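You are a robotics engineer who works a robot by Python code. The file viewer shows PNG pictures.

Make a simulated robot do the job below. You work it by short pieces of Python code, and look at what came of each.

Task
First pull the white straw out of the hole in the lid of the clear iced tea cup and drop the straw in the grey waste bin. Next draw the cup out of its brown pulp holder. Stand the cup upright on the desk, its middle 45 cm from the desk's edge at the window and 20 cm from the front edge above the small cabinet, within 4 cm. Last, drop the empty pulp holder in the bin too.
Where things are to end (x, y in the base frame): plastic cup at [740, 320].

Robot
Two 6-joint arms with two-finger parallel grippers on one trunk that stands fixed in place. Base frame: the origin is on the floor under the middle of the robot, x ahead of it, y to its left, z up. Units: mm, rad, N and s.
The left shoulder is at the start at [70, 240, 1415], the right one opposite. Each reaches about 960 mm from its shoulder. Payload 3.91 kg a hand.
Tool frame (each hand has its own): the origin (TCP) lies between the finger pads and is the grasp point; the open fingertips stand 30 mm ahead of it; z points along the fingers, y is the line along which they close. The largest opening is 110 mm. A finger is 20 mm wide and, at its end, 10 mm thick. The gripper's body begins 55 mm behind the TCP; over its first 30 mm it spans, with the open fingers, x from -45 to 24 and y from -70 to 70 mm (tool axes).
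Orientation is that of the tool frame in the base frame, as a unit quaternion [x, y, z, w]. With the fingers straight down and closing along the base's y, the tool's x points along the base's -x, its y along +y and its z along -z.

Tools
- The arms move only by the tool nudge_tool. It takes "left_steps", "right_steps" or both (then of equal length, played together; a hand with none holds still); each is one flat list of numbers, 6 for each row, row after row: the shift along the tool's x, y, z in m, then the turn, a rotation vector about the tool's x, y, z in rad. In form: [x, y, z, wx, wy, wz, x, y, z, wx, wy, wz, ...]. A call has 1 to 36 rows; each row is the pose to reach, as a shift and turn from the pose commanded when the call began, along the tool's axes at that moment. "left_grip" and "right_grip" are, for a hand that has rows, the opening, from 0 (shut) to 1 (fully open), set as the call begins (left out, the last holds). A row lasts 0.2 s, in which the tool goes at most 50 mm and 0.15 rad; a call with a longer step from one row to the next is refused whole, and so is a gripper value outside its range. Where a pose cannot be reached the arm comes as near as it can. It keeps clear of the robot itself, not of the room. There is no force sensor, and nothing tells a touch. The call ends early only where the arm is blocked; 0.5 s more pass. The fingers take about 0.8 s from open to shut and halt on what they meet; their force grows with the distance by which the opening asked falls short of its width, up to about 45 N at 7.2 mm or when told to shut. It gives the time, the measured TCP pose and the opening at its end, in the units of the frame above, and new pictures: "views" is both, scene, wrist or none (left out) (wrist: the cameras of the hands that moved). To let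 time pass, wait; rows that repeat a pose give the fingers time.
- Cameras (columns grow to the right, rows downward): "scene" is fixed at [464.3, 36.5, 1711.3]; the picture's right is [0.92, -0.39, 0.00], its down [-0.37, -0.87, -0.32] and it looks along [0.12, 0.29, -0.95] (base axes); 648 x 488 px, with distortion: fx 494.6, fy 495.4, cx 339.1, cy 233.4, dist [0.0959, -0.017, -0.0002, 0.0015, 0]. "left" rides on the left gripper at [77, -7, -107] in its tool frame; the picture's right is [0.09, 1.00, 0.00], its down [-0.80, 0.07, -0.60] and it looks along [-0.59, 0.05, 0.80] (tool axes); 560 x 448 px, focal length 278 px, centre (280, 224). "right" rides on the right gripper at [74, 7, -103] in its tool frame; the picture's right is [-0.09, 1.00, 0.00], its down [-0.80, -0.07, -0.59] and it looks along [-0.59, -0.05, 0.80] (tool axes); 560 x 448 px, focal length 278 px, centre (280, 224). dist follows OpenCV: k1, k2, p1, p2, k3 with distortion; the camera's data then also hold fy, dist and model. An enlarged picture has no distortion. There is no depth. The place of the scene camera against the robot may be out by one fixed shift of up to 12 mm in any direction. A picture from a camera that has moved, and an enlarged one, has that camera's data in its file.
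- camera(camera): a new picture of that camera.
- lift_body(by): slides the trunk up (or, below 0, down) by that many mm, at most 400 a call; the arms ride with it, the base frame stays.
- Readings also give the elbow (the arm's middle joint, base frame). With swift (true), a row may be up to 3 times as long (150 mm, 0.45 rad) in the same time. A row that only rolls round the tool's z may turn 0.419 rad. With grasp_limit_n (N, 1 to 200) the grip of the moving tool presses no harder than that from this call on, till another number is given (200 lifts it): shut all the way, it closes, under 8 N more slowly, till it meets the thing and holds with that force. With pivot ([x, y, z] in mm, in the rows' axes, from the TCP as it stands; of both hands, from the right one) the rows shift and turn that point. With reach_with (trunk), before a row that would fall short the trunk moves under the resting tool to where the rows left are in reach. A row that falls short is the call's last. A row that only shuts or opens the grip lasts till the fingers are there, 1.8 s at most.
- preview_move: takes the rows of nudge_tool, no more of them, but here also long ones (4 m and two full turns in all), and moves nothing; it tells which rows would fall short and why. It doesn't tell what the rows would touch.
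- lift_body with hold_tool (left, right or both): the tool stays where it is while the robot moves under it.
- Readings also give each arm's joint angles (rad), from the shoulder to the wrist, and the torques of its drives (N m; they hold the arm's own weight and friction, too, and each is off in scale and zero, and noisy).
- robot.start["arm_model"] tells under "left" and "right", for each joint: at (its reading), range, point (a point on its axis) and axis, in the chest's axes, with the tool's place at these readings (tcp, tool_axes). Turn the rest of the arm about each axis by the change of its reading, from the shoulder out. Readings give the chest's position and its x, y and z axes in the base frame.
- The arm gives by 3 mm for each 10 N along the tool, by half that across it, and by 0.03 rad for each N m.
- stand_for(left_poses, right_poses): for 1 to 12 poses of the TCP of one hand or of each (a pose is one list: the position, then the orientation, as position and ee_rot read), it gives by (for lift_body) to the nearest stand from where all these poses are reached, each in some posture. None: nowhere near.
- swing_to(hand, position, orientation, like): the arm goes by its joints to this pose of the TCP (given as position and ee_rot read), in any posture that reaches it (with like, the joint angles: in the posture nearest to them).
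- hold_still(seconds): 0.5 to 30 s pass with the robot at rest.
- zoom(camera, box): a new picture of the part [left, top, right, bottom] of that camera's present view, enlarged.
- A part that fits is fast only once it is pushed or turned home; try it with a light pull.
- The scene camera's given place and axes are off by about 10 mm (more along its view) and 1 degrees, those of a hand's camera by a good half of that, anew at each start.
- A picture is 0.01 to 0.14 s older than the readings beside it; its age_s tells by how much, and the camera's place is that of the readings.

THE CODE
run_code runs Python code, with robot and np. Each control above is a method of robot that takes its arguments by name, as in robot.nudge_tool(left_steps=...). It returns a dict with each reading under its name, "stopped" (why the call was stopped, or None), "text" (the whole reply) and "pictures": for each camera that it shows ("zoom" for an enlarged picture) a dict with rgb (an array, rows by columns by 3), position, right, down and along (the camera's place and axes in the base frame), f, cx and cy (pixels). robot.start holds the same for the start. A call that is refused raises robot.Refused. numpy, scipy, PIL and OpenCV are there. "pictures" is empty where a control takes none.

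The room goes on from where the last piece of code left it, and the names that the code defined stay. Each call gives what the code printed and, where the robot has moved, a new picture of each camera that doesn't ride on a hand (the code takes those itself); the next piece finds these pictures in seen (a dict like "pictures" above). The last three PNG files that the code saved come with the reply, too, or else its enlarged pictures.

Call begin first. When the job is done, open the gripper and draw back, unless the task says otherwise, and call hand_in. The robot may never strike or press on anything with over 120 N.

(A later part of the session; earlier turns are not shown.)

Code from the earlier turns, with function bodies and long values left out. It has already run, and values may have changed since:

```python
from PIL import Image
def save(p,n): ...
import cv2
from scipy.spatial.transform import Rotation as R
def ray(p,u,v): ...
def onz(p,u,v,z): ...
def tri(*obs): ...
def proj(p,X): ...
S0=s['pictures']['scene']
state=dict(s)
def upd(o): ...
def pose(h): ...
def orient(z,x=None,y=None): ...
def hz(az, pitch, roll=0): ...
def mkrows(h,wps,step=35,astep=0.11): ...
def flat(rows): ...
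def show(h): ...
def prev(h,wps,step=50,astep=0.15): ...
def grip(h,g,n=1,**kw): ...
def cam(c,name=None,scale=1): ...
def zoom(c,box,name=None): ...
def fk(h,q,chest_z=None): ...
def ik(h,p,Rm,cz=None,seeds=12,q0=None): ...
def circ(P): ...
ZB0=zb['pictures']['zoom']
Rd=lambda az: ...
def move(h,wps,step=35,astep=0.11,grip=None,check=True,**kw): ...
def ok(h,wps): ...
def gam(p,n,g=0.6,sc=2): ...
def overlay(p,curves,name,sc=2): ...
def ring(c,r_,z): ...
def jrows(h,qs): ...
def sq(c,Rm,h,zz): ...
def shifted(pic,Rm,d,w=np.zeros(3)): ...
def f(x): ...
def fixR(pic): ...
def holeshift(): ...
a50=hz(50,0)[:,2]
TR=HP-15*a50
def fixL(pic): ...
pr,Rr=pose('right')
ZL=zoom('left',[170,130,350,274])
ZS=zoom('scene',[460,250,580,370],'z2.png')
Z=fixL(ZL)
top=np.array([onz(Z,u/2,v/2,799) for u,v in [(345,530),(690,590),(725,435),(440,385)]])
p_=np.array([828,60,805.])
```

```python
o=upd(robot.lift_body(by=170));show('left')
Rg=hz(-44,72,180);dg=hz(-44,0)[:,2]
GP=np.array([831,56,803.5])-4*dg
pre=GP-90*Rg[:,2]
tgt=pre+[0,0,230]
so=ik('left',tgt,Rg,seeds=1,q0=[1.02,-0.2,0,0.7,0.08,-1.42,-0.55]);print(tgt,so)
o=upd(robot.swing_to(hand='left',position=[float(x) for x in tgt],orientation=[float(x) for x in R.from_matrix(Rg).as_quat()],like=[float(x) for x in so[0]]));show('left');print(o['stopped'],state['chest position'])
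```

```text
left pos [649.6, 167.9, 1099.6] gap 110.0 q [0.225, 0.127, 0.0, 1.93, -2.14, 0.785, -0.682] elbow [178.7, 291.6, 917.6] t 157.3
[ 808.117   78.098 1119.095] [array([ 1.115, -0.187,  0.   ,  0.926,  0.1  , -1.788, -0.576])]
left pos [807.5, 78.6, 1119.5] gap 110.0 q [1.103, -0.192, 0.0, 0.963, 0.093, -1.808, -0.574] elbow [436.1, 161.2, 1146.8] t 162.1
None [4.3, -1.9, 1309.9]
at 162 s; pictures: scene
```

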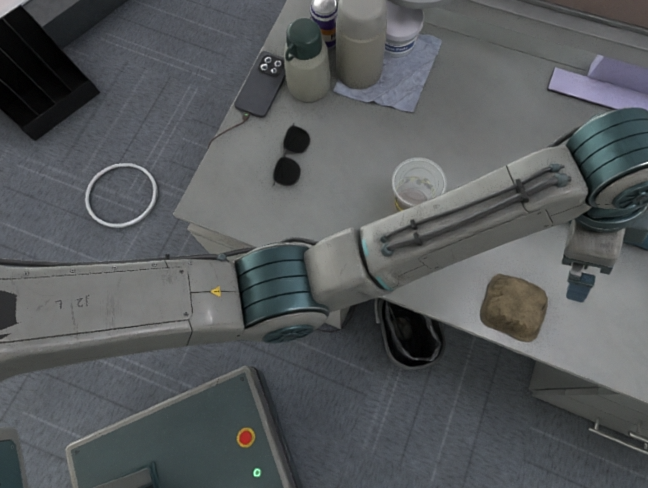

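```python
o=upd(robot.lift_body(by=-230));show('left');show('right');print(o['stopped'],state['chest position'])
L20=cam('left')
Z=fixL(L20)
overlay(Z,[(top[[0,1,2,3,0]],(255,0,0))],'l.png')
print(ok('left',[(GP,Rg)]))
```

```text
left pos [807.7, 79.2, 890.4] gap 110.0 q [1.107, -0.19, 0.0, 0.956, 0.093, -1.805, -0.574] elbow [441.3, 163.3, 919.0] t 165.6
right pos [619.8, -203.2, 771.8] gap 110.3 q [0.176, 0.309, 0.0, 1.702, 1.576, -0.979, -1.143] elbow [157.8, -362.0, 702.3] t 165.6
None [3.6, -0.6, 1081.0]
every row is in reach
at 166 s; pictures: scene, l.png
```

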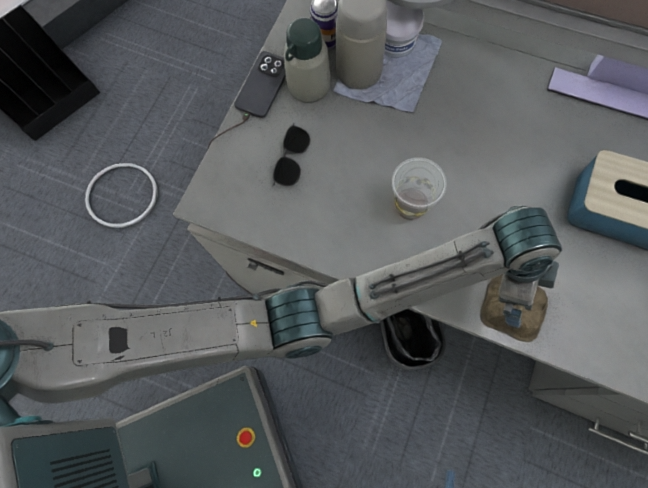

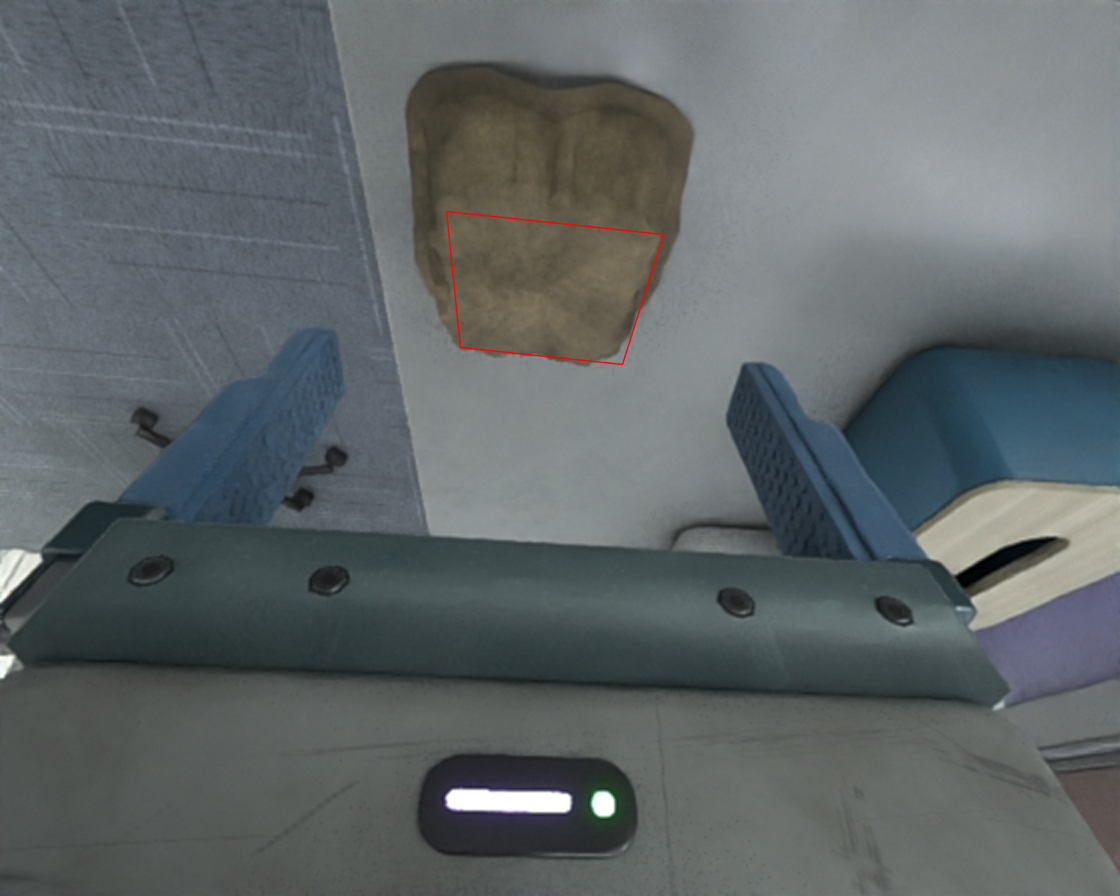

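```python
GP2=GP-2*Rg[:,1]+[0,0,-1]
o=move('left',[(GP2-40*Rg[:,2],Rg),(GP2,Rg)],step=10)
L21=cam('left','l0.png',1)
grip('left',0.0,grasp_limit_n=12)
upd(robot.hold_still(seconds=0.8));show('left')
L22=cam('left','l.png',1)
pl,Rl=pose('left')
o=move('left',[(pl+[0,0,25],Rl)],step=6)
L23=cam('left','l2.png',2)
```

```text
left pos [826.4, 55.7, 801.6] gap 110.0 q [1.08, -0.209, 0.0, 0.75, 0.075, -1.574, -0.585] elbow [432.8, 157.3, 911.3] t 168.2
left pos [826.5, 55.6, 801.1] gap 87.9 q [1.087, -0.208, 0.0, 0.737, 0.079, -1.573, -0.583] elbow [433.0, 157.3, 912.8] t 170.3
left pos [826.6, 55.4, 801.1] gap 87.9 q [1.087, -0.208, 0.0, 0.737, 0.079, -1.573, -0.583] elbow [433.0, 157.3, 912.8] t 171.1
left pos [827.5, 55.5, 826.3] gap 87.9 q [1.11, -0.209, 0.0, 0.759, 0.08, -1.62, -0.576] elbow [440.1, 155.4, 921.5] t 172.6
at 173 s; pictures: scene, l0.png, l.png, l2.png
```

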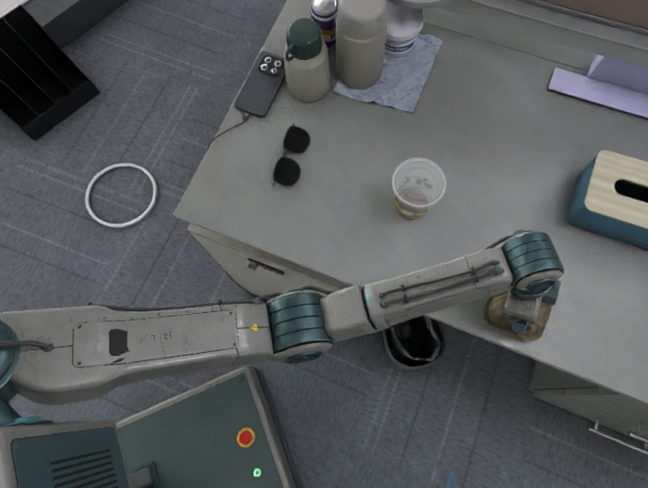

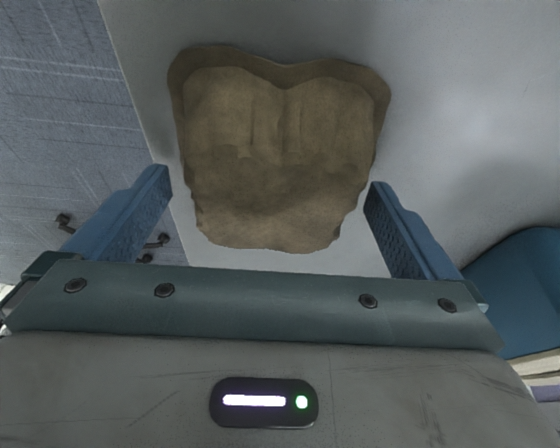

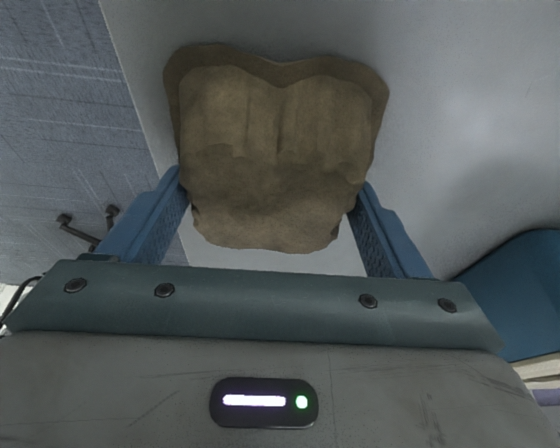

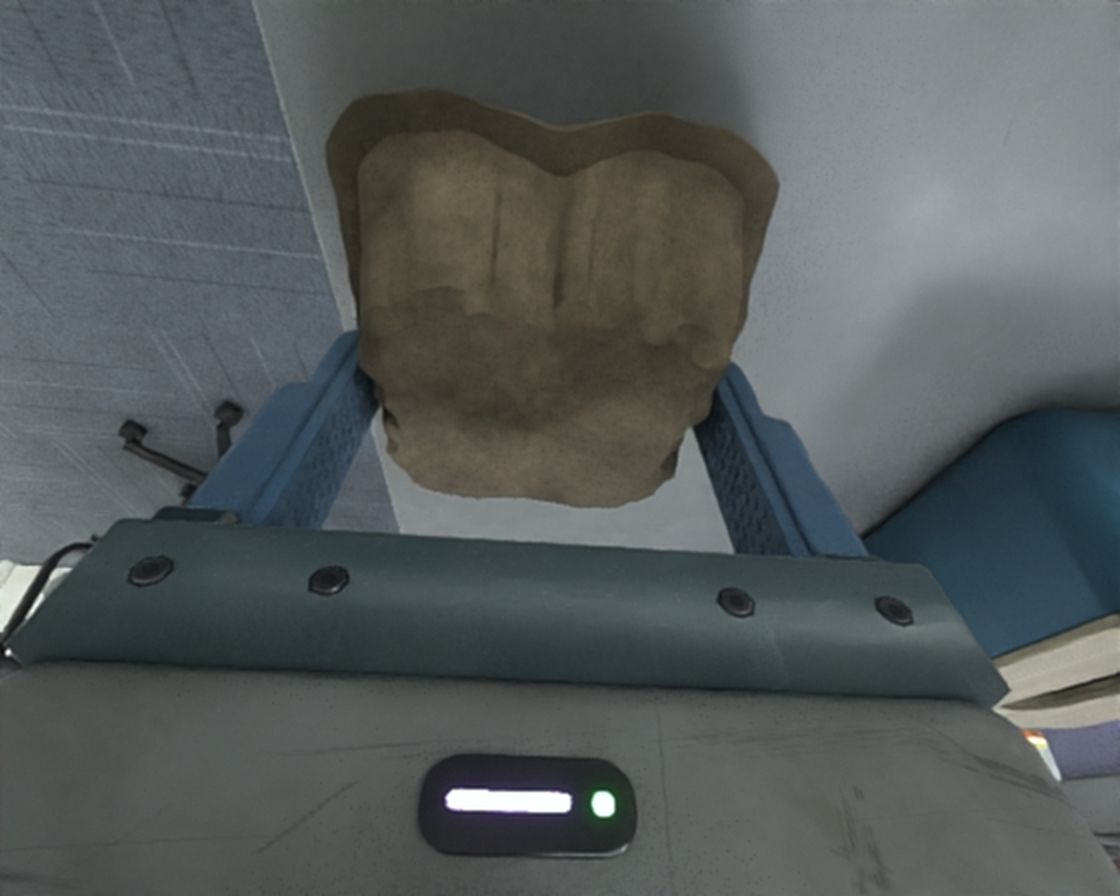

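```python
o=move('left',[([800,70,900],Rg)],step=15)
o=upd(robot.lift_body(by=230,hold_tool='left'));show('left');show('right');print(o['stopped'],state['chest position'])
q=state['left_joint angles']
for p_,az,pi,ro,cz in [([800,70,900],-44,60,90,1310),([800,70,900],-44,45,0,1310),([650,100,900],-38,40,0,1310),([500,130,880],-30,35,0,1310),([500,130,430],-30,35,0,860),([560,110,430],-22,25,0,860),([640,120,430],-12,20,0,860),([690,135,430],-8,18,0,860),([690,135,430],-2,18,0,860),([690,135,430],-2,18,10,860),([690,135,430],-2,18,0,800)]:
    so=ik('left',np.array(p_,float),hz(az,pi,ro),cz,seeds=10,q0=q);print(p_,az,pi,ro,cz,so[:2],[np.round(fk('left',q_,cz)[2][3:6:2]).tolist() for q_ in so[:1]])
    if so:q=so[0]
```

```text
left pos [799.1, 71.0, 900.5] gap 87.9 q [1.096, -0.206, 0.0, 1.007, 0.086, -1.845, -0.56] elbow [436.0, 157.2, 914.7] t 174.3
left pos [799.6, 70.6, 900.3] gap 87.9 q [0.892, -0.187, 0.0, 0.752, 0.07, -1.395, -0.639] elbow [395.8, 164.3, 1073.2] t 178.3
right pos [618.9, -202.4, 999.7] gap 110.3 q [0.175, 0.309, 0.0, 1.702, 1.578, -0.979, -1.145] elbow [157.8, -366.8, 932.0] t 178.3
None [4.2, -0.8, 1311.3]
[800, 70, 900] -44 60 90 1310 [array([ 0.796, -0.157,  0.   ,  0.889,  0.221, -1.279,  0.873])] [[[374.0, 174.0, 1042.0], [732.0, 136.0, 1065.0]]]
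[800, 70, 900] -44 45 0 1310 [array([ 0.689, -0.121,  0.   ,  1.005,  0.444, -1.107,  2.342]), array([ 0.689, -0.121,  0.   ,  1.004, -2.697,  1.107, -0.8  ])] [[[345.0, 189.0, 1009.0], [703.0, 163.0, 1034.0]]]
[650, 100, 900] -38 40 0 1310 [array([ 0.247, -0.123,  0.   ,  1.664,  0.412, -1.212,  2.461]), array([ 0.247, -0.123,  0.   ,  1.664, -2.729,  1.213, -0.68 ])] [[[189.0, 188.0, 921.0], [535.0, 190.0, 1022.0]]]
[500, 130, 880] -30 35 0 1310 [array([-0.187, -0.115,  0.   ,  2.045,  0.426, -1.049,  2.492]), array([-0.186, -0.115,  0.   ,  2.045, -2.715,  1.05 , -0.649])] [[[14.0, 191.0, 907.0], [365.0, 208.0, 989.0]]]
[500, 130, 430] -30 35 0 860 [array([-0.187, -0.115,  0.   ,  2.045,  0.426, -1.049,  2.492]), array([-0.186, -0.115,  0.   ,  2.045, -2.715,  1.05 , -0.649])] [[[14.0, 191.0, 457.0], [365.0, 208.0, 539.0]]]
[560, 110, 430] -22 25 0 860 [array([-0.116, -0.203,  0.   ,  1.889,  0.397, -0.767,  2.483]), array([-0.116, -0.203,  0.   ,  1.889, -2.744,  0.768, -0.658])] [[[44.0, 156.0, 460.0], [400.0, 175.0, 510.0]]]
[640, 120, 430] -12 20 0 860 [array([ 0.04 , -0.21 ,  0.   ,  1.682,  0.219, -0.548,  2.688])] [[[106.0, 153.0, 461.0], [465.0, 157.0, 495.0]]]
[690, 135, 430] -8 18 0 860 [array([ 0.152, -0.178,  0.   ,  1.539,  0.118, -0.454,  2.835])] [[[151.0, 166.0, 465.0], [511.0, 160.0, 489.0]]]
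[690, 135, 430] -2 18 0 860 [] []
[690, 135, 430] -2 18 10 860 [array([ 0.149, -0.22 ,  0.   ,  1.533, -0.156, -0.426,  2.904])] [[[149.0, 149.0, 468.0], [509.0, 141.0, 489.0]]]
[690, 135, 430] -2 18 0 800 [] []
at 178 s; pictures: scene
```

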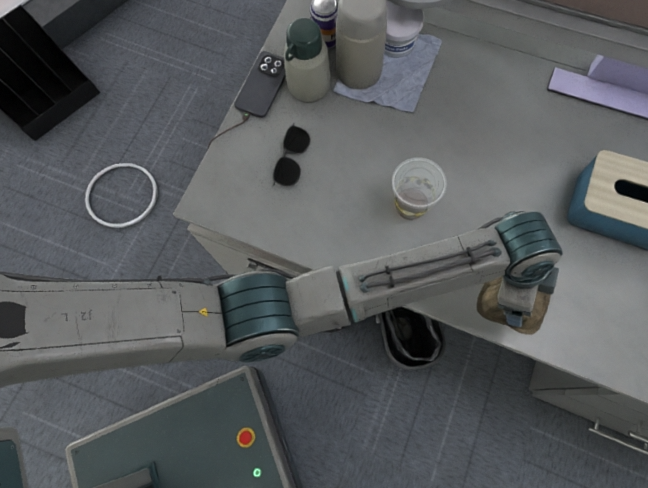

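```python
o=move('left',[([800,75,900],hz(-44,60,90))],astep=0.1)
o=move('left',[([800,75,900],hz(-44,45,0))],astep=0.1)
L24=cam('left','l0.png',1)
if 85<state['left_finger_gap']<90:
    o=move('left',[([650,105,900],hz(-38,40,0)),([495,130,880],hz(-30,35,0))],step=20)
L25=cam('left','l.png',2)
ZS=zoom('scene',[350,270,470,390]);gam(ZS,'z1.png',0.6,1)
```

```text
left pos [800.7, 76.3, 900.2] gap 87.7 q [0.784, -0.152, 0.0, 0.92, 0.222, -1.297, 0.867] elbow [371.7, 179.5, 1039.8] t 182.1
left pos [799.4, 74.3, 898.8] gap 87.6 q [0.677, -0.119, 0.0, 1.031, 0.438, -1.122, 2.346] elbow [338.5, 189.2, 1005.8] t 185.7
left pos [493.7, 129.6, 880.9] gap 87.6 q [-0.206, -0.129, 0.0, 2.065, 0.419, -1.049, 2.484] elbow [4.6, 187.7, 908.9] t 189.5
at 190 s; pictures: scene, l0.png, l.png, z1.png
```

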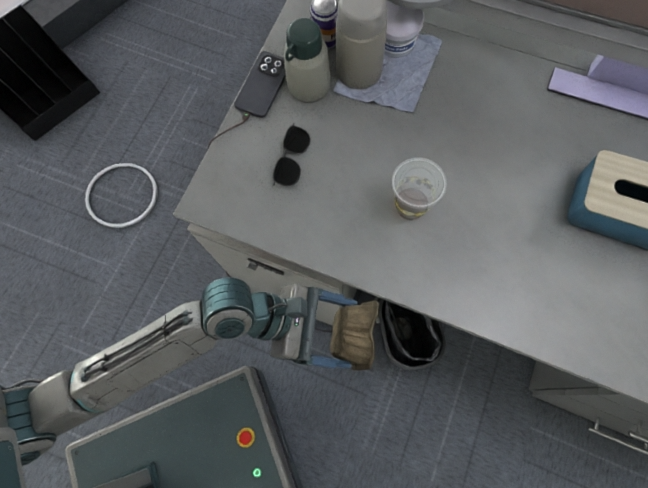

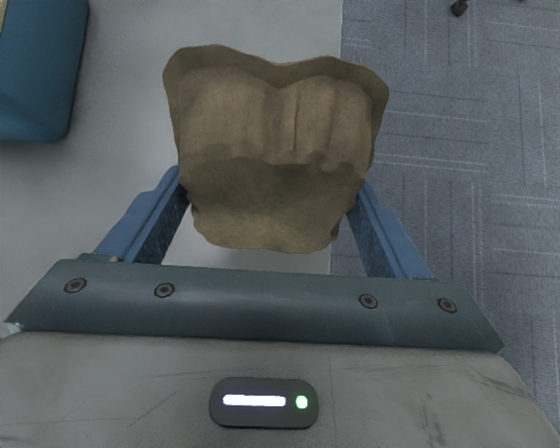

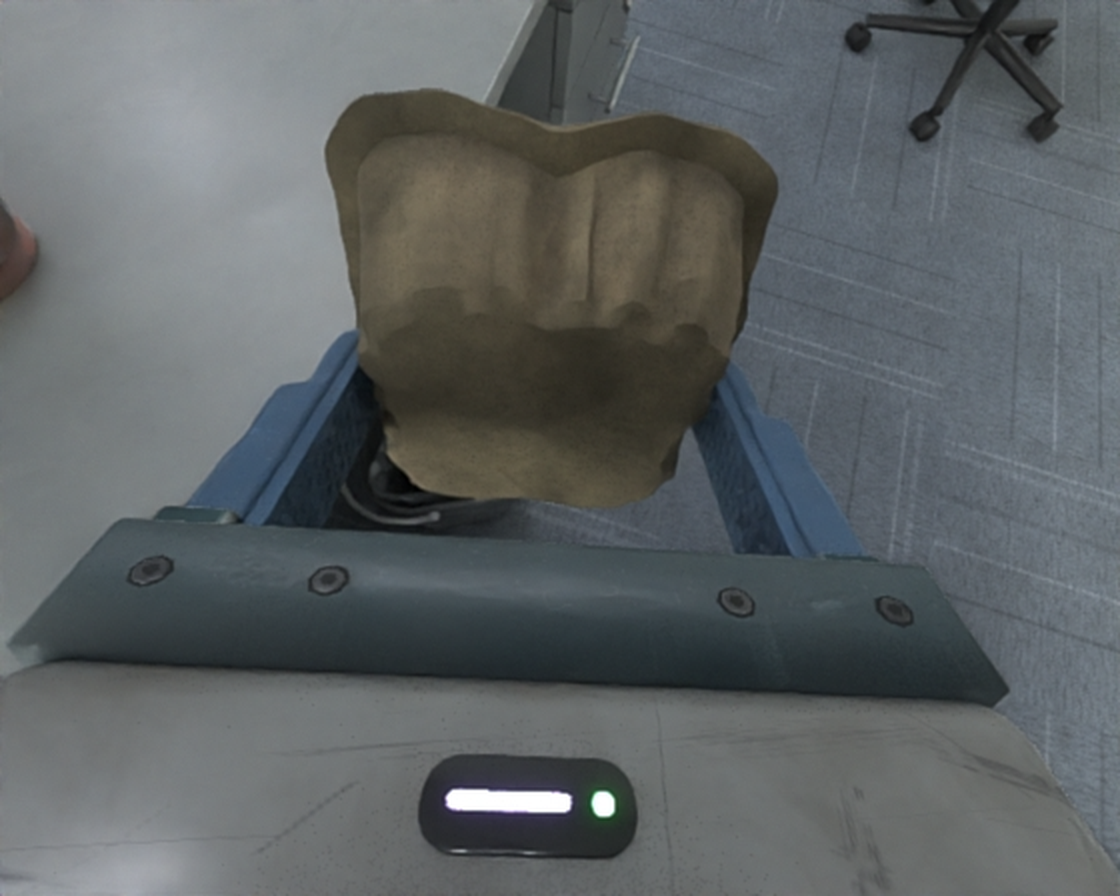

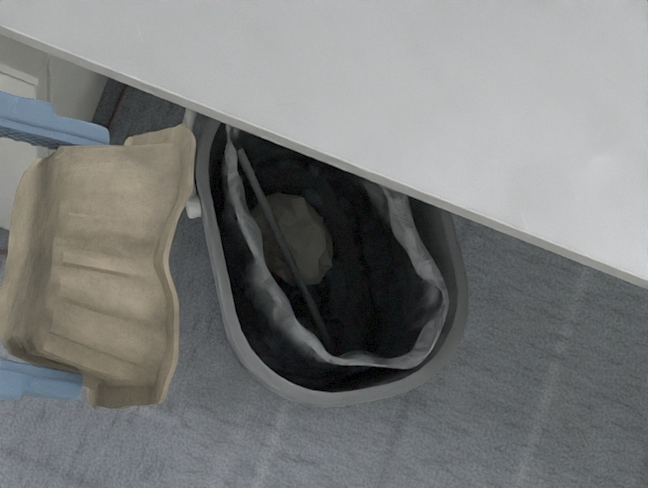

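```python
o=move('right',[([620,-210,1000],hz(62,10,-90))],astep=0.14)
o=move('right',[([625,-215,1000],hz(72,14,0))],astep=0.14)
o=upd(robot.lift_body(by=-220));show('left');print(o['stopped'])
gam(cam('right'),'r0.png',0.8,1)
o=upd(robot.lift_body(by=-220));show('left');show('right');print(o['stopped'],state['chest position'])
R14=cam('right');gam(R14,'r.png',0.7)
ZR14=zoom('right',[190,135,350,263]);gam(ZR14,'z1.png',0.6)
```

```text
right pos [621.4, -209.5, 1001.0] gap 110.3 q [0.244, 0.34, 0.0, 1.648, 1.564, -1.152, 0.431] elbow [183.5, -375.8, 941.9] t 193.4
right pos [623.2, -216.2, 998.2] gap 110.3 q [0.337, 0.349, 0.0, 1.543, 1.587, -1.367, 1.957] elbow [215.4, -379.0, 952.3] t 196.3
left pos [493.7, 129.5, 660.9] gap 87.6 q [-0.208, -0.129, 0.0, 2.063, 0.419, -1.047, 2.482] elbow [7.0, 187.1, 693.9] t 199.4
None
left pos [492.9, 129.4, 442.1] gap 87.6 q [-0.208, -0.129, 0.0, 2.061, 0.421, -1.045, 2.482] elbow [6.9, 188.7, 470.7] t 202.4
right pos [623.7, -214.7, 559.7] gap 110.3 q [0.337, 0.347, 0.0, 1.539, 1.585, -1.367, 1.951] elbow [213.9, -377.5, 514.9] t 202.4
None [1.9, -0.8, 874.0]
at 202 s; pictures: scene, r0.png, r.png, z1.png
```

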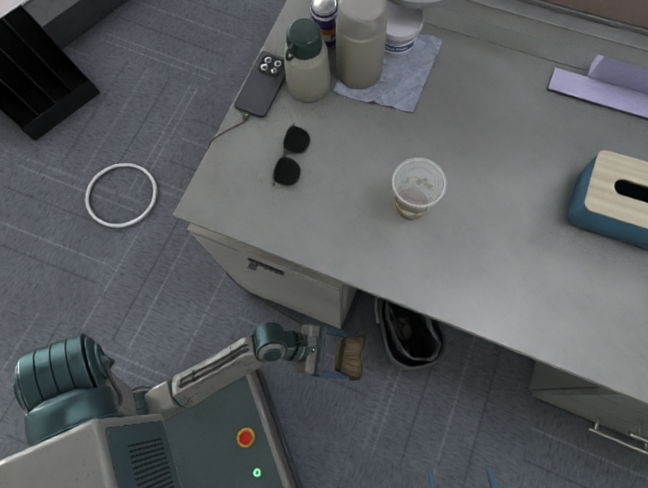

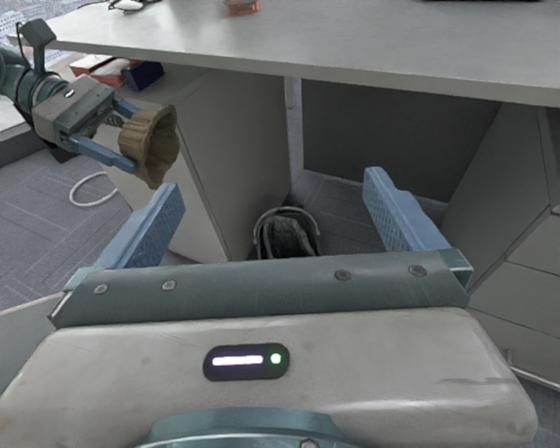

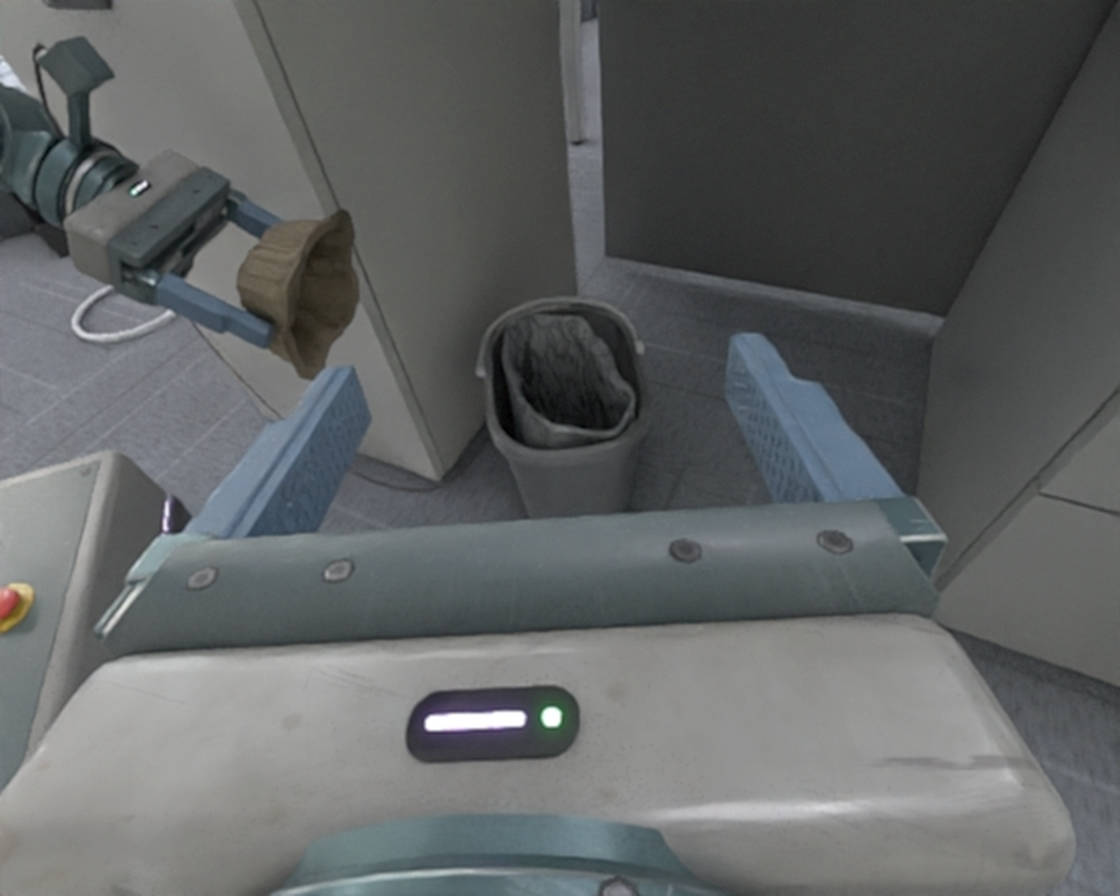

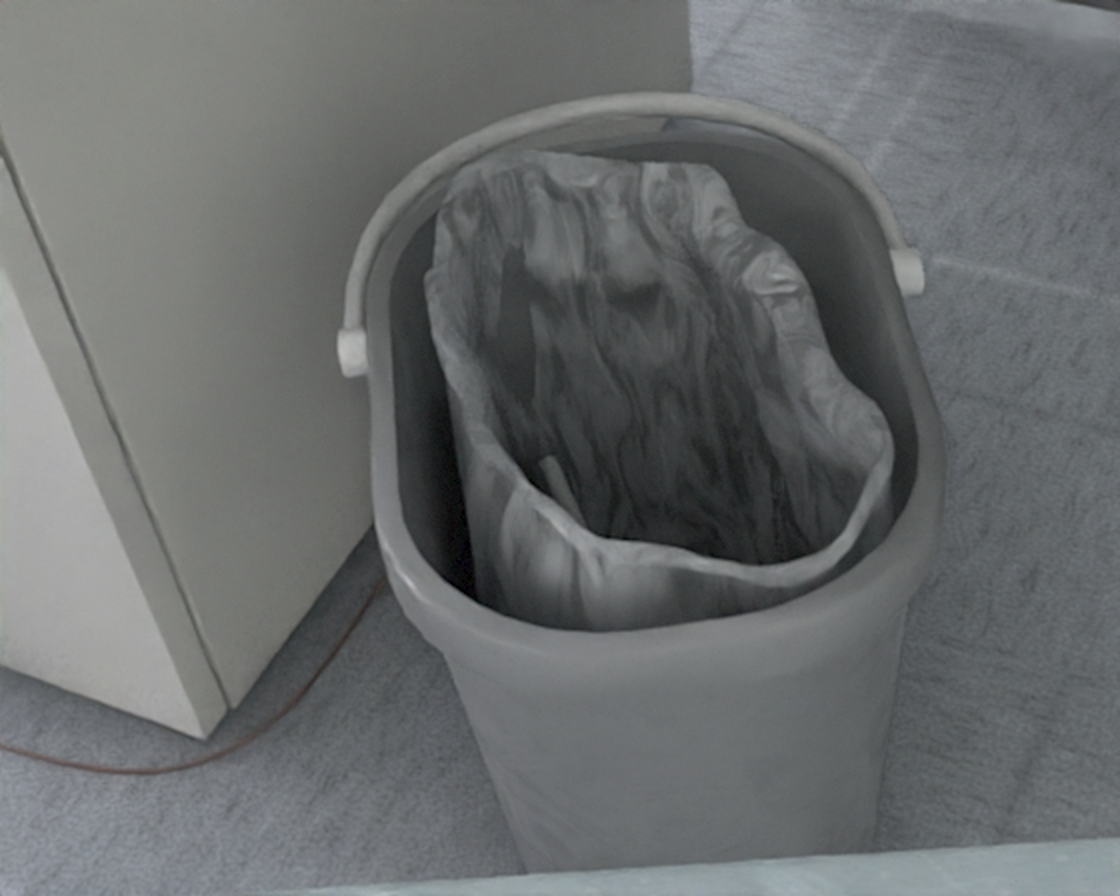

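```python
Z=fixR(ZR14)
print('front vertex',tri((Z,297,270),(ZS,328,358)),'right corner',tri((Z,441,230),(ZS,445,300)),'hinge',tri((Z,176,180),(ZS,195,208)))
rim=[(595,540),(770,572),(845,540),(880,465),(800,400),(745,280),(690,185),(500,170),(455,230),(450,340),(500,460)]
for zz in (255,270):
    P=np.array([onz(Z,u/2,v/2,zz) for u,v in rim]);print(P[:,:2].round().tolist(),P.mean(0))
print('scene',np.array([onz(ZS,u,v,262) for u,v in [(328,355),(410,360),(440,300),(400,235),(380,190),(235,150),(245,220),(280,300)]])[:,:2].round().tolist())
wp=[([560,120,440],hz(-24,26,0)),([640,125,430],hz(-13,20,0)),([685,135,420],hz(-7,18,0))]
print(ok('left',wp))
```

```text
front vertex (array([690.74 ,  62.687, 258.967]), [5.4, 5.4]) right corner (array([784.61 ,  68.195, 247.034]), [6.9, 6.9]) hinge (array([648.945, 195.144, 235.225]), [7.5, 7.5])
[[686.0, 66.0], [728.0, 34.0], [752.0, 37.0], [773.0, 60.0], [762.0, 95.0], [767.0, 153.0], [768.0, 207.0], [712.0, 244.0], [688.0, 219.0], [671.0, 166.0], [670.0, 108.0]] [725.234 126.209 255.   ]
[[683.0, 52.0], [723.0, 22.0], [746.0, 24.0], [767.0, 46.0], [756.0, 80.0], [761.0, 137.0], [762.0, 188.0], [708.0, 224.0], [685.0, 200.0], [669.0, 149.0], [668.0, 93.0]] [720.872 110.477 270.   ]
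scene [[697.0, 64.0], [748.0, 39.0], [785.0, 68.0], [779.0, 119.0], [780.0, 153.0], [696.0, 219.0], [682.0, 171.0], [682.0, 111.0]]
every row is in reach
at 202 s; pictures: scene
```

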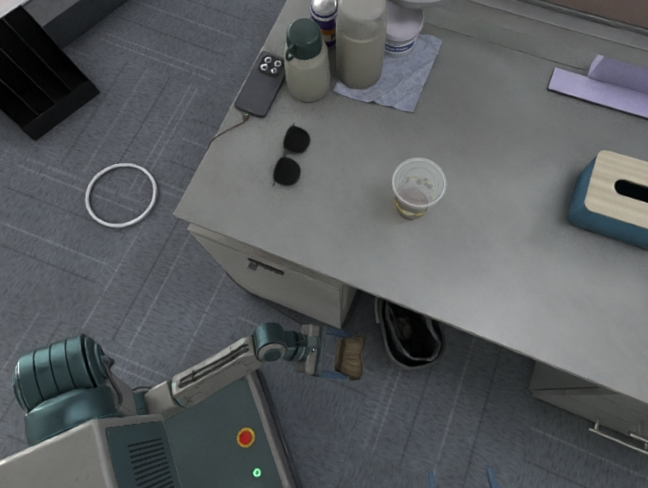

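```python
Rb=hz(-5,18,3)
o=move('left',[([560,118,440],hz(-23,26,0)),([640,125,432],hz(-12,20,0)),([691,138,425],Rb)],step=18)
print(o['text'][:450])
R15=cam('right')
pl,Rl=pose('left')
def holder_box(pl,dz=0):
    a=hz(-5,0)[:,2];b=hz(-5,0)[:,1];out=[]
    for d,h in((2,36),(51,54)):
        out.append(np.array([pl+a*d+b*sy*h+[0,0,-4+sz*h+dz] for sy,sz in[(1,1),(1,-1),(-1,-1),(-1,1),(1,1)]]))
    return out
foot=np.array([np.r_[(pl+hz(-5,0)[:,2]*d+hz(-5,0)[:,1]*y)[:2],256] for d,y in[(2,36),(51,54),(51,-54),(2,-36),(2,36)]])
Z=fixR(zoom('right',[130,70,370,262]));Z['rgb']=np.clip((Z['rgb']/255.)**0.65*255,0,255).astype(np.uint8)
overlay(Z,[(c,(0,255,0)) for c in holder_box(pl)]+[(foot,(255,0,0))],'z1.png')
ZS=zoom('scene',[320,260,470,400]);gam(ZS,'z2.png',0.7,1)
```

```text
left pos [692.6, 136.8, 423.5] gap 87.6 q [0.152, -0.187, 0.0, 1.485, 0.016, -0.386, 2.882] elbow [151.0, 164.4, 479.9] t 206.2
t: 206.2
left_position: [692.6, 136.8, 423.5]
left_ee_rot: [0.806, -0.058, 0.589, 0.013]
left_finger_gap: 87.6
left_joint angles: [0.152, -0.187, 0.0, 1.485, 0.016, -0.386, 2.882]
left_joint torques: [15.5, -3.27, 0.27, 11.24, -0.21, 1.28, -0.04]
left_elbow: [151.0, 164.4, 479.9]
right_position: [623.3, -214.6, 558.6]
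right_ee_rot: [0.638, 0.462, 0.498, -0.363]
right_finger_gap: 110.3
right_joint angles: [0.335, 0.346, 0.0, 1.538, 1.585, -1.365,
at 206 s; pictures: scene, z1.png, z2.png
```

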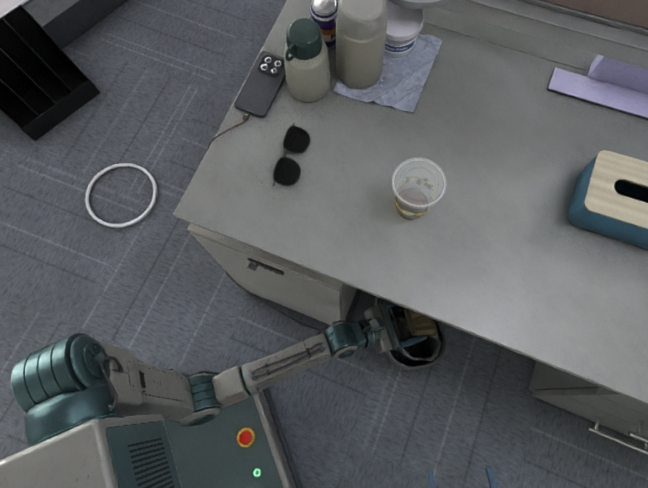

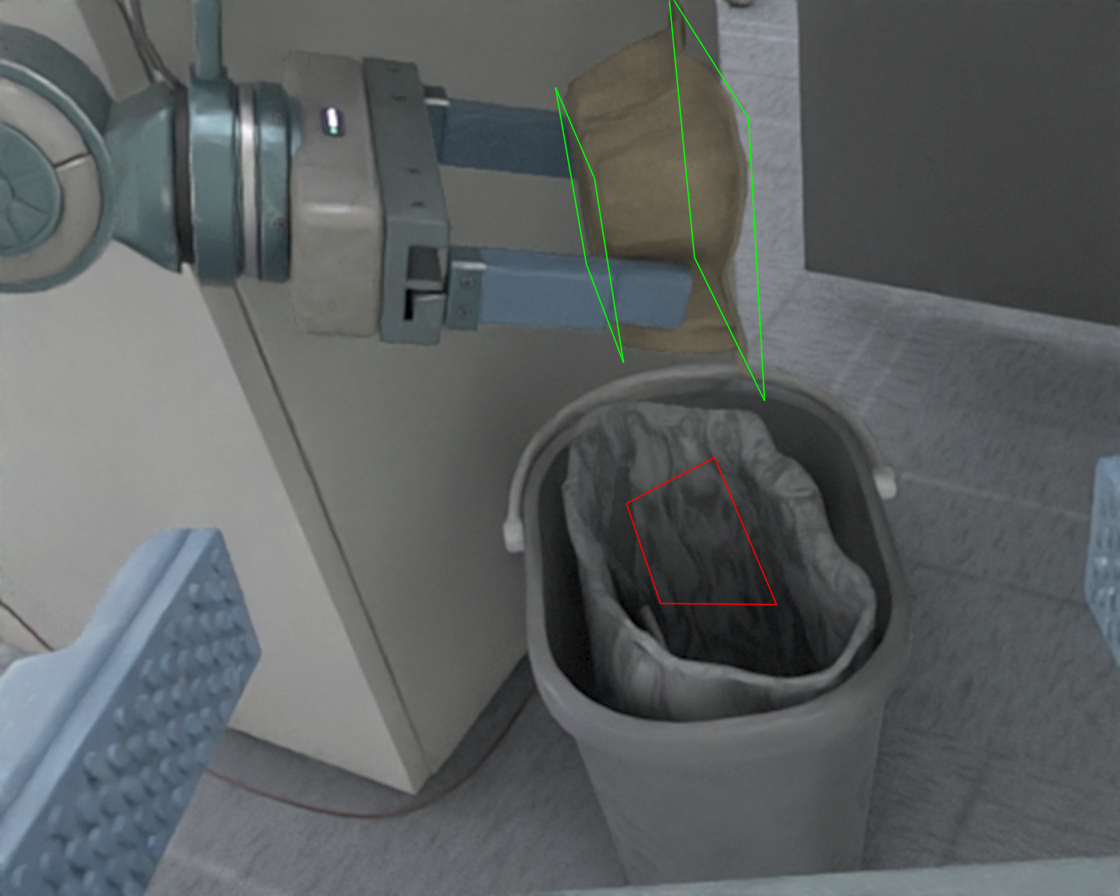

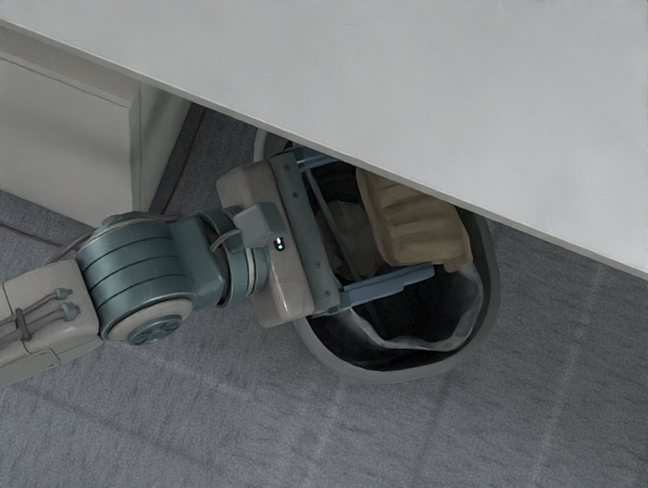

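```python
o=upd(robot.lift_body(by=-75));show('left');print(o['stopped'],state['left_joint torques'])
gam(zoom('right',[130,70,370,262]),'z0.png',0.65,1)
o=upd(robot.lift_body(by=-35));show('left');print(o['stopped'],state['left_joint torques'])
gam(zoom('right',[130,70,370,262]),'z1.png',0.65,2)
ZS=zoom('scene',[320,260,470,400]);gam(ZS,'z2.png',0.7,1)
```

```text
left pos [692.7, 136.9, 347.3] gap 87.6 q [0.152, -0.188, 0.0, 1.492, 0.014, -0.393, 2.882] elbow [149.8, 161.3, 403.8] t 207.8
None [15.35, -2.36, 0.76, 10.9, -0.11, 1.31, -0.1]
left pos [691.1, 136.4, 313.0] gap 87.6 q [0.152, -0.188, 0.0, 1.487, 0.016, -0.387, 2.882] elbow [153.6, 162.2, 366.3] t 208.8
None [15.07, -2.63, 0.49, 11.73, -0.08, 1.26, -0.15]
at 209 s; pictures: scene, z0.png, z1.png, z2.png
```

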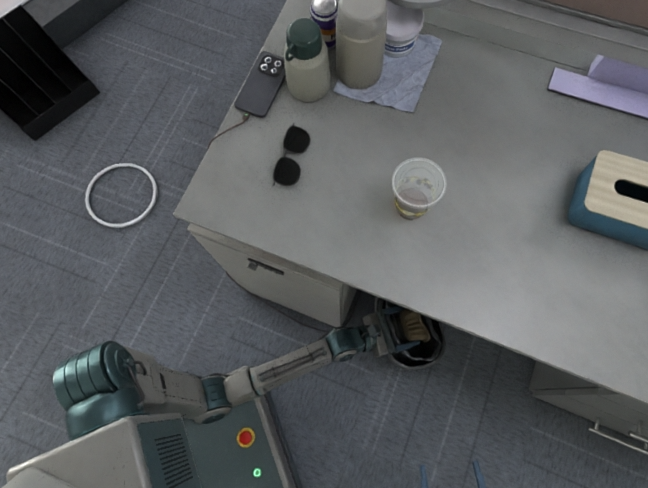

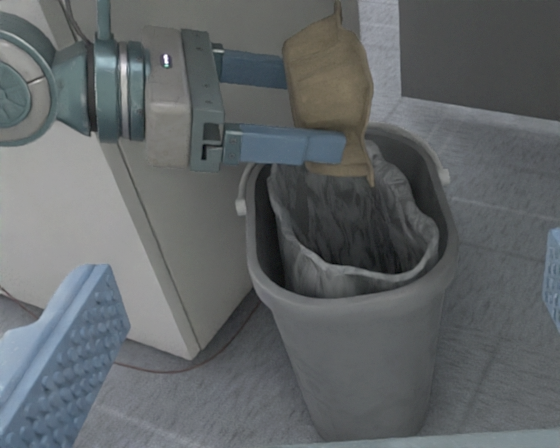

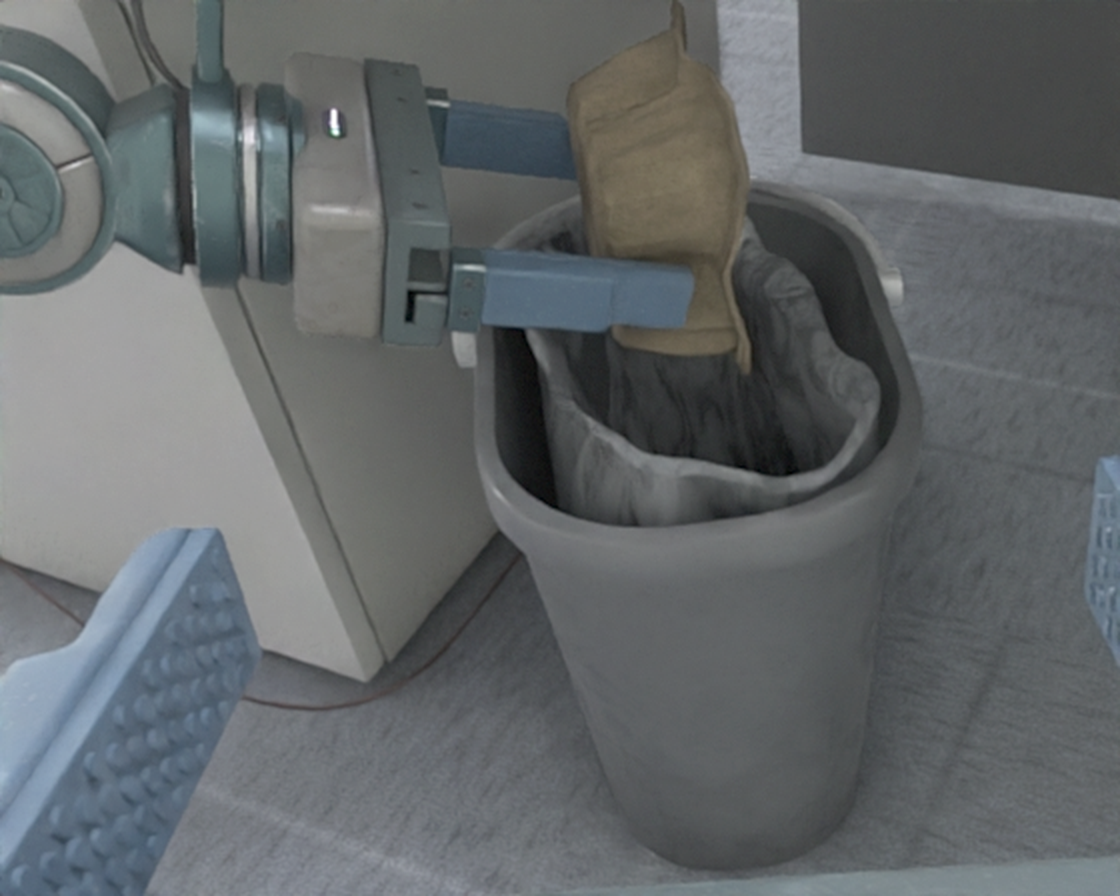

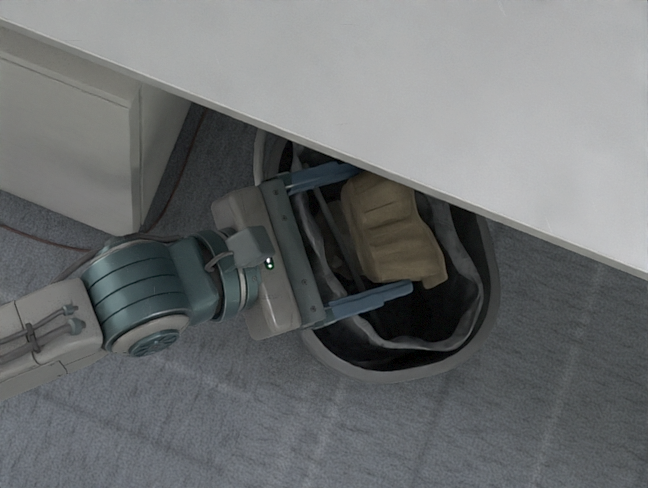

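```python
grip('left',1.0)
upd(robot.hold_still(seconds=1.5))
gam(zoom('right',[130,70,370,262]),'z1.png',0.65,1)
ZS=zoom('scene',[350,270,470,390]);gam(ZS,'z2.png',0.6,1)
```

```text
left pos [691.4, 138.4, 312.5] gap 109.8 q [0.152, -0.185, 0.0, 1.487, 0.017, -0.389, 2.882] elbow [152.2, 164.3, 368.4] t 209.5
at 211 s; pictures: scene, z1.png, z2.png
```

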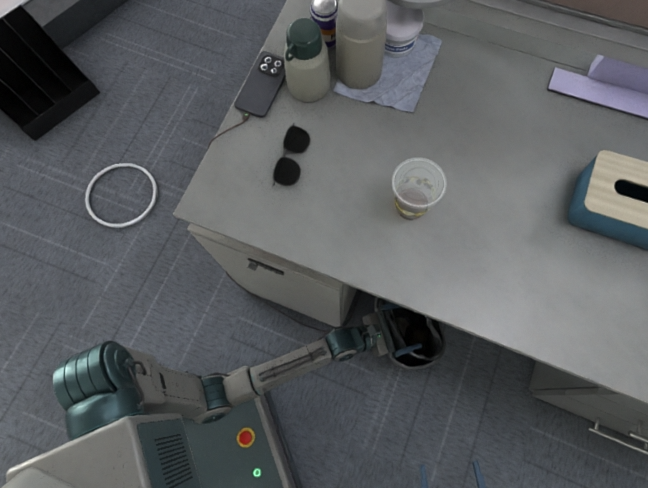

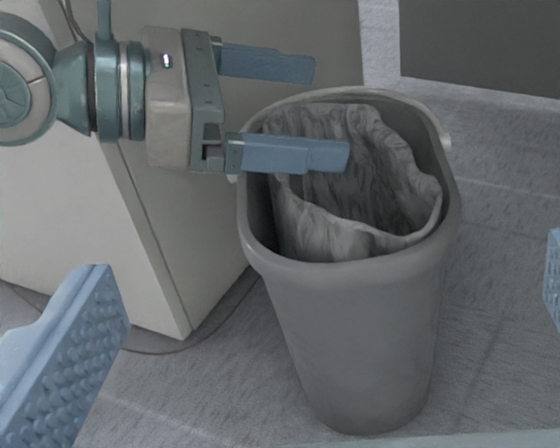

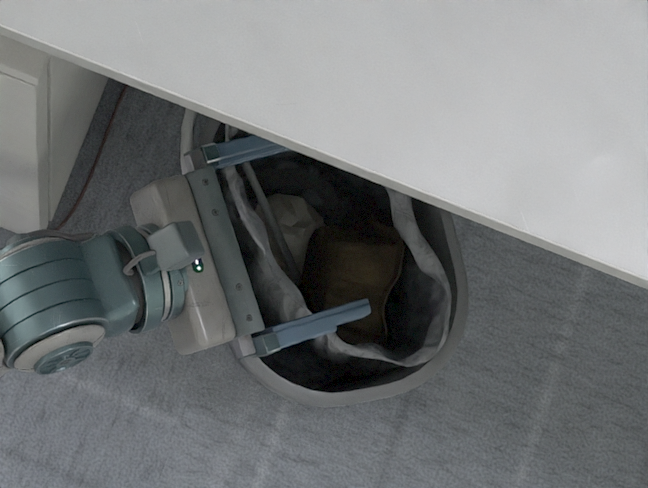

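```python
o=upd(robot.lift_body(by=115));show('left')
o=move('left',[([640,125,432],hz(-12,20,0)),([560,118,440],hz(-23,26,0)),([490,130,442],hz(-30,35,0))],step=20)
print(o['stopped'])
pl,_=pose('left');assert pl[0]+pl[1]<640
o=upd(robot.lift_body(by=400));show('left');print(o['stopped'])
o=upd(robot.lift_body(by=130));show('left');show('right');print(o['stopped'])
o=move('left',[([400,260,1000],hz(-25,40,0))],step=25)
upd(robot.hold_still(seconds=2))
SF=cam('scene')
ZS=zoom('scene',[355,275,465,380]);gam(ZS,'z1.png',0.55,1)
ZC=zoom('scene',[360,130,470,240],'z2.png')
print('lid centre',onz(ZC,343,231,870))
d=np.abs(SF['rgb'].astype(int)-S0['rgb'].astype(int)).max(2)
Image.fromarray(np.hstack([SF['rgb'],np.dstack([np.clip(d*4,0,255).astype(np.uint8)]*3)])).save('d.png')
```

```text
left pos [692.9, 137.0, 426.5] gap 109.8 q [0.152, -0.188, 0.0, 1.487, 0.014, -0.389, 2.882] elbow [151.0, 163.4, 481.6] t 213.1
left pos [489.7, 130.3, 443.9] gap 109.8 q [-0.218, -0.129, 0.0, 2.07, 0.417, -1.044, 2.485] elbow [0.4, 188.1, 476.9] t 216.0
None
left pos [489.5, 129.5, 842.5] gap 109.8 q [-0.22, -0.126, 0.0, 2.07, 0.421, -1.042, 2.485] elbow [-0.1, 190.7, 873.4] t 221.5
None
left pos [487.9, 130.0, 972.5] gap 109.8 q [-0.222, -0.129, 0.0, 2.072, 0.419, -1.044, 2.484] elbow [1.4, 187.4, 1005.1] t 223.6
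right pos [623.3, -215.0, 1092.7] gap 110.3 q [0.337, 0.347, 0.0, 1.545, 1.585, -1.367, 1.957] elbow [214.9, -378.8, 1047.7] t 223.6
None
left pos [400.4, 258.7, 1001.2] gap 109.8 q [-0.461, 0.463, 0.0, 2.302, 0.552, -0.908, 2.978] elbow [-72.7, 421.9, 1069.5] t 226.3
lid centre [747.996 330.693 870.   ]
at 228 s; pictures: scene, z1.png, z2.png, d.png
```

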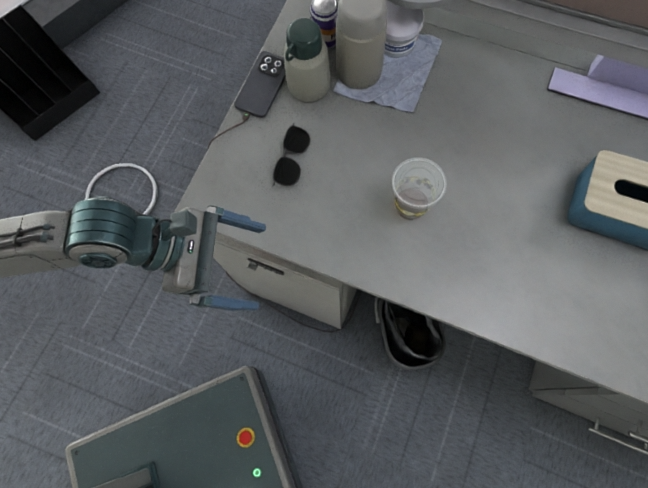

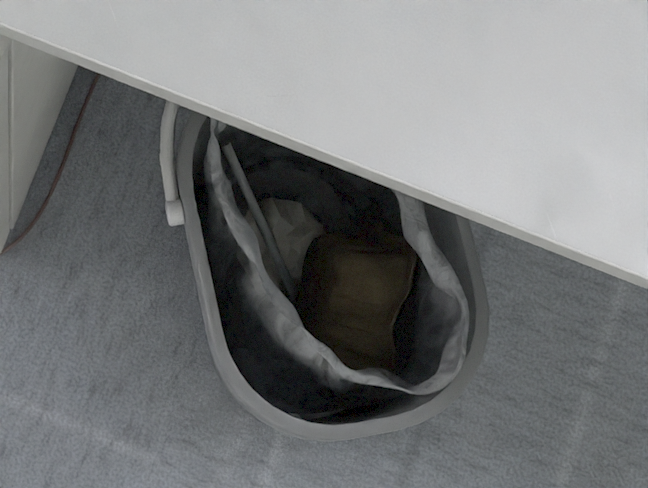

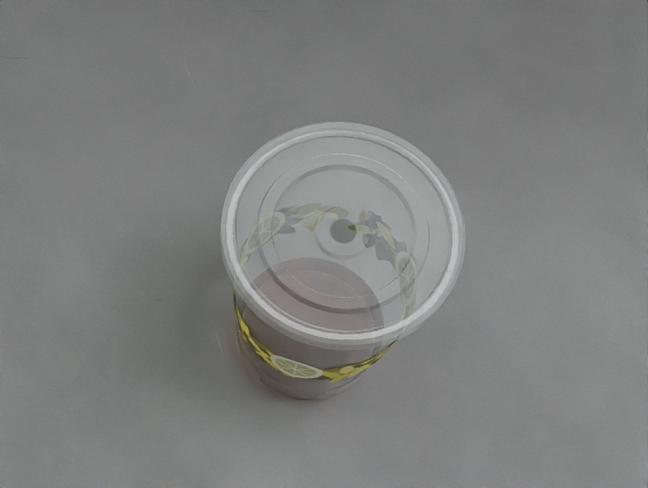

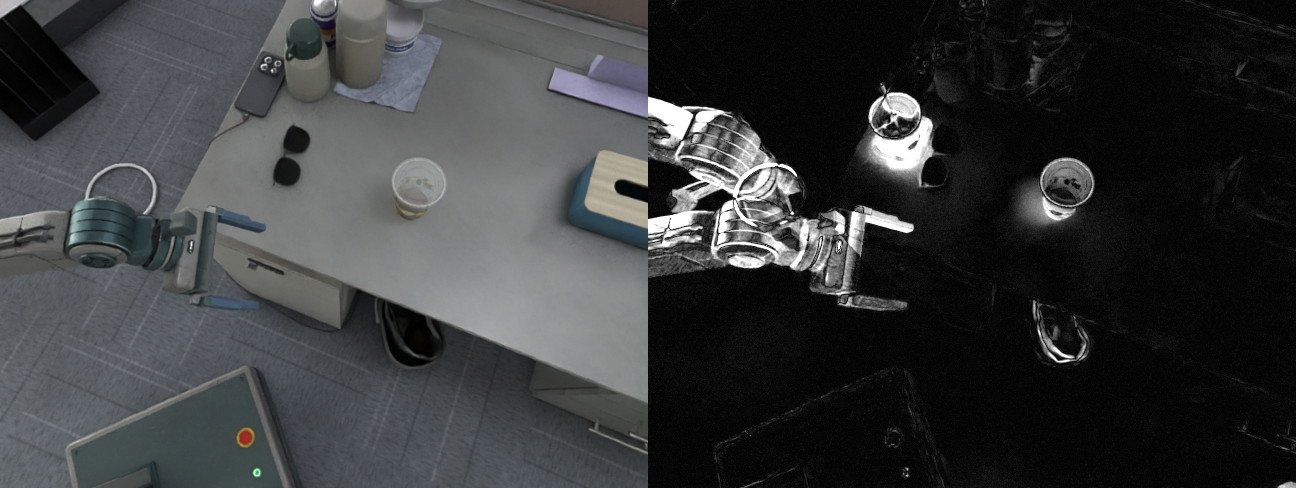

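```python
ZB1=zoom('scene',[340,260,480,390])
a=np.clip((ZB0['rgb']/255.)**.6*255,0,255).astype(np.uint8);b=np.clip((ZB1['rgb']/255.)**.6*255,0,255).astype(np.uint8)
Image.fromarray(np.hstack([a,b])).save('d.png')
for nm,(x0,y0,x1,y1) in dict(hinge=(190,205,222,250),front=(290,398,370,425),right=(440,270,470,340)).items():
    t=a[y0:y1,x0:x1];sr=b[y0-20:y1+20,x0-20:x1+20];m=cv2.matchTemplate(sr,t,cv2.TM_CCOEFF_NORMED);_,v,_,loc=cv2.minMaxLoc(m)
    print(nm,round(v,2),(onz(ZB1,x0+loc[0]-20,y0+loc[1]-20,250)-onz(ZB0,x0,y0,250)).round(1))
```

```text
hinge 1.0 [0. 0. 0.]
front 0.98 [0. 0. 0.]
right 0.92 [ 0.7 -0.3  0. ]
at 228 s; pictures: d.png
```

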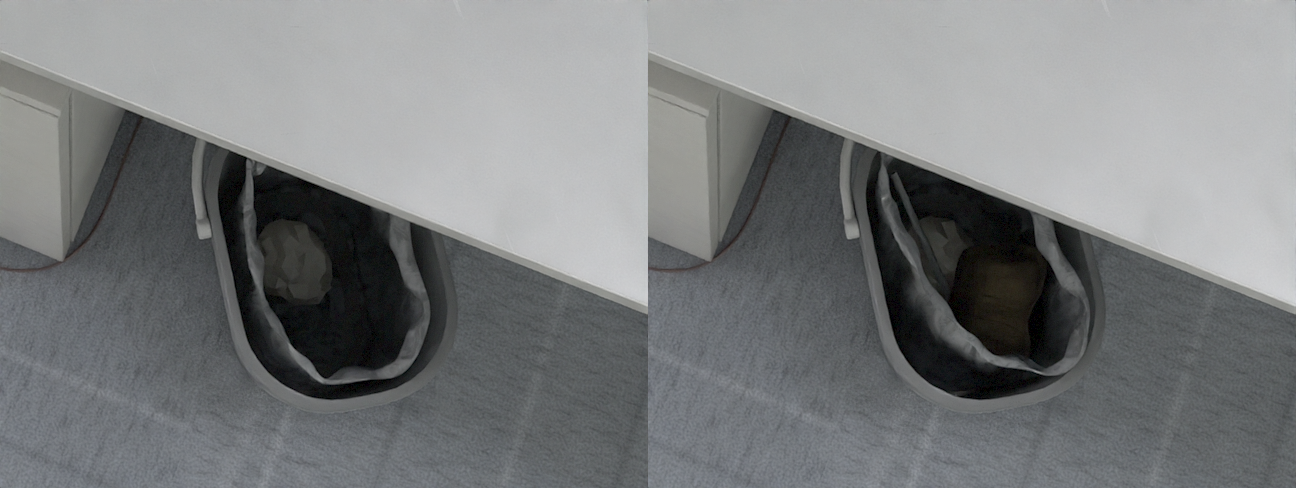

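Request:
hand_in()

```text
Handed in.
```

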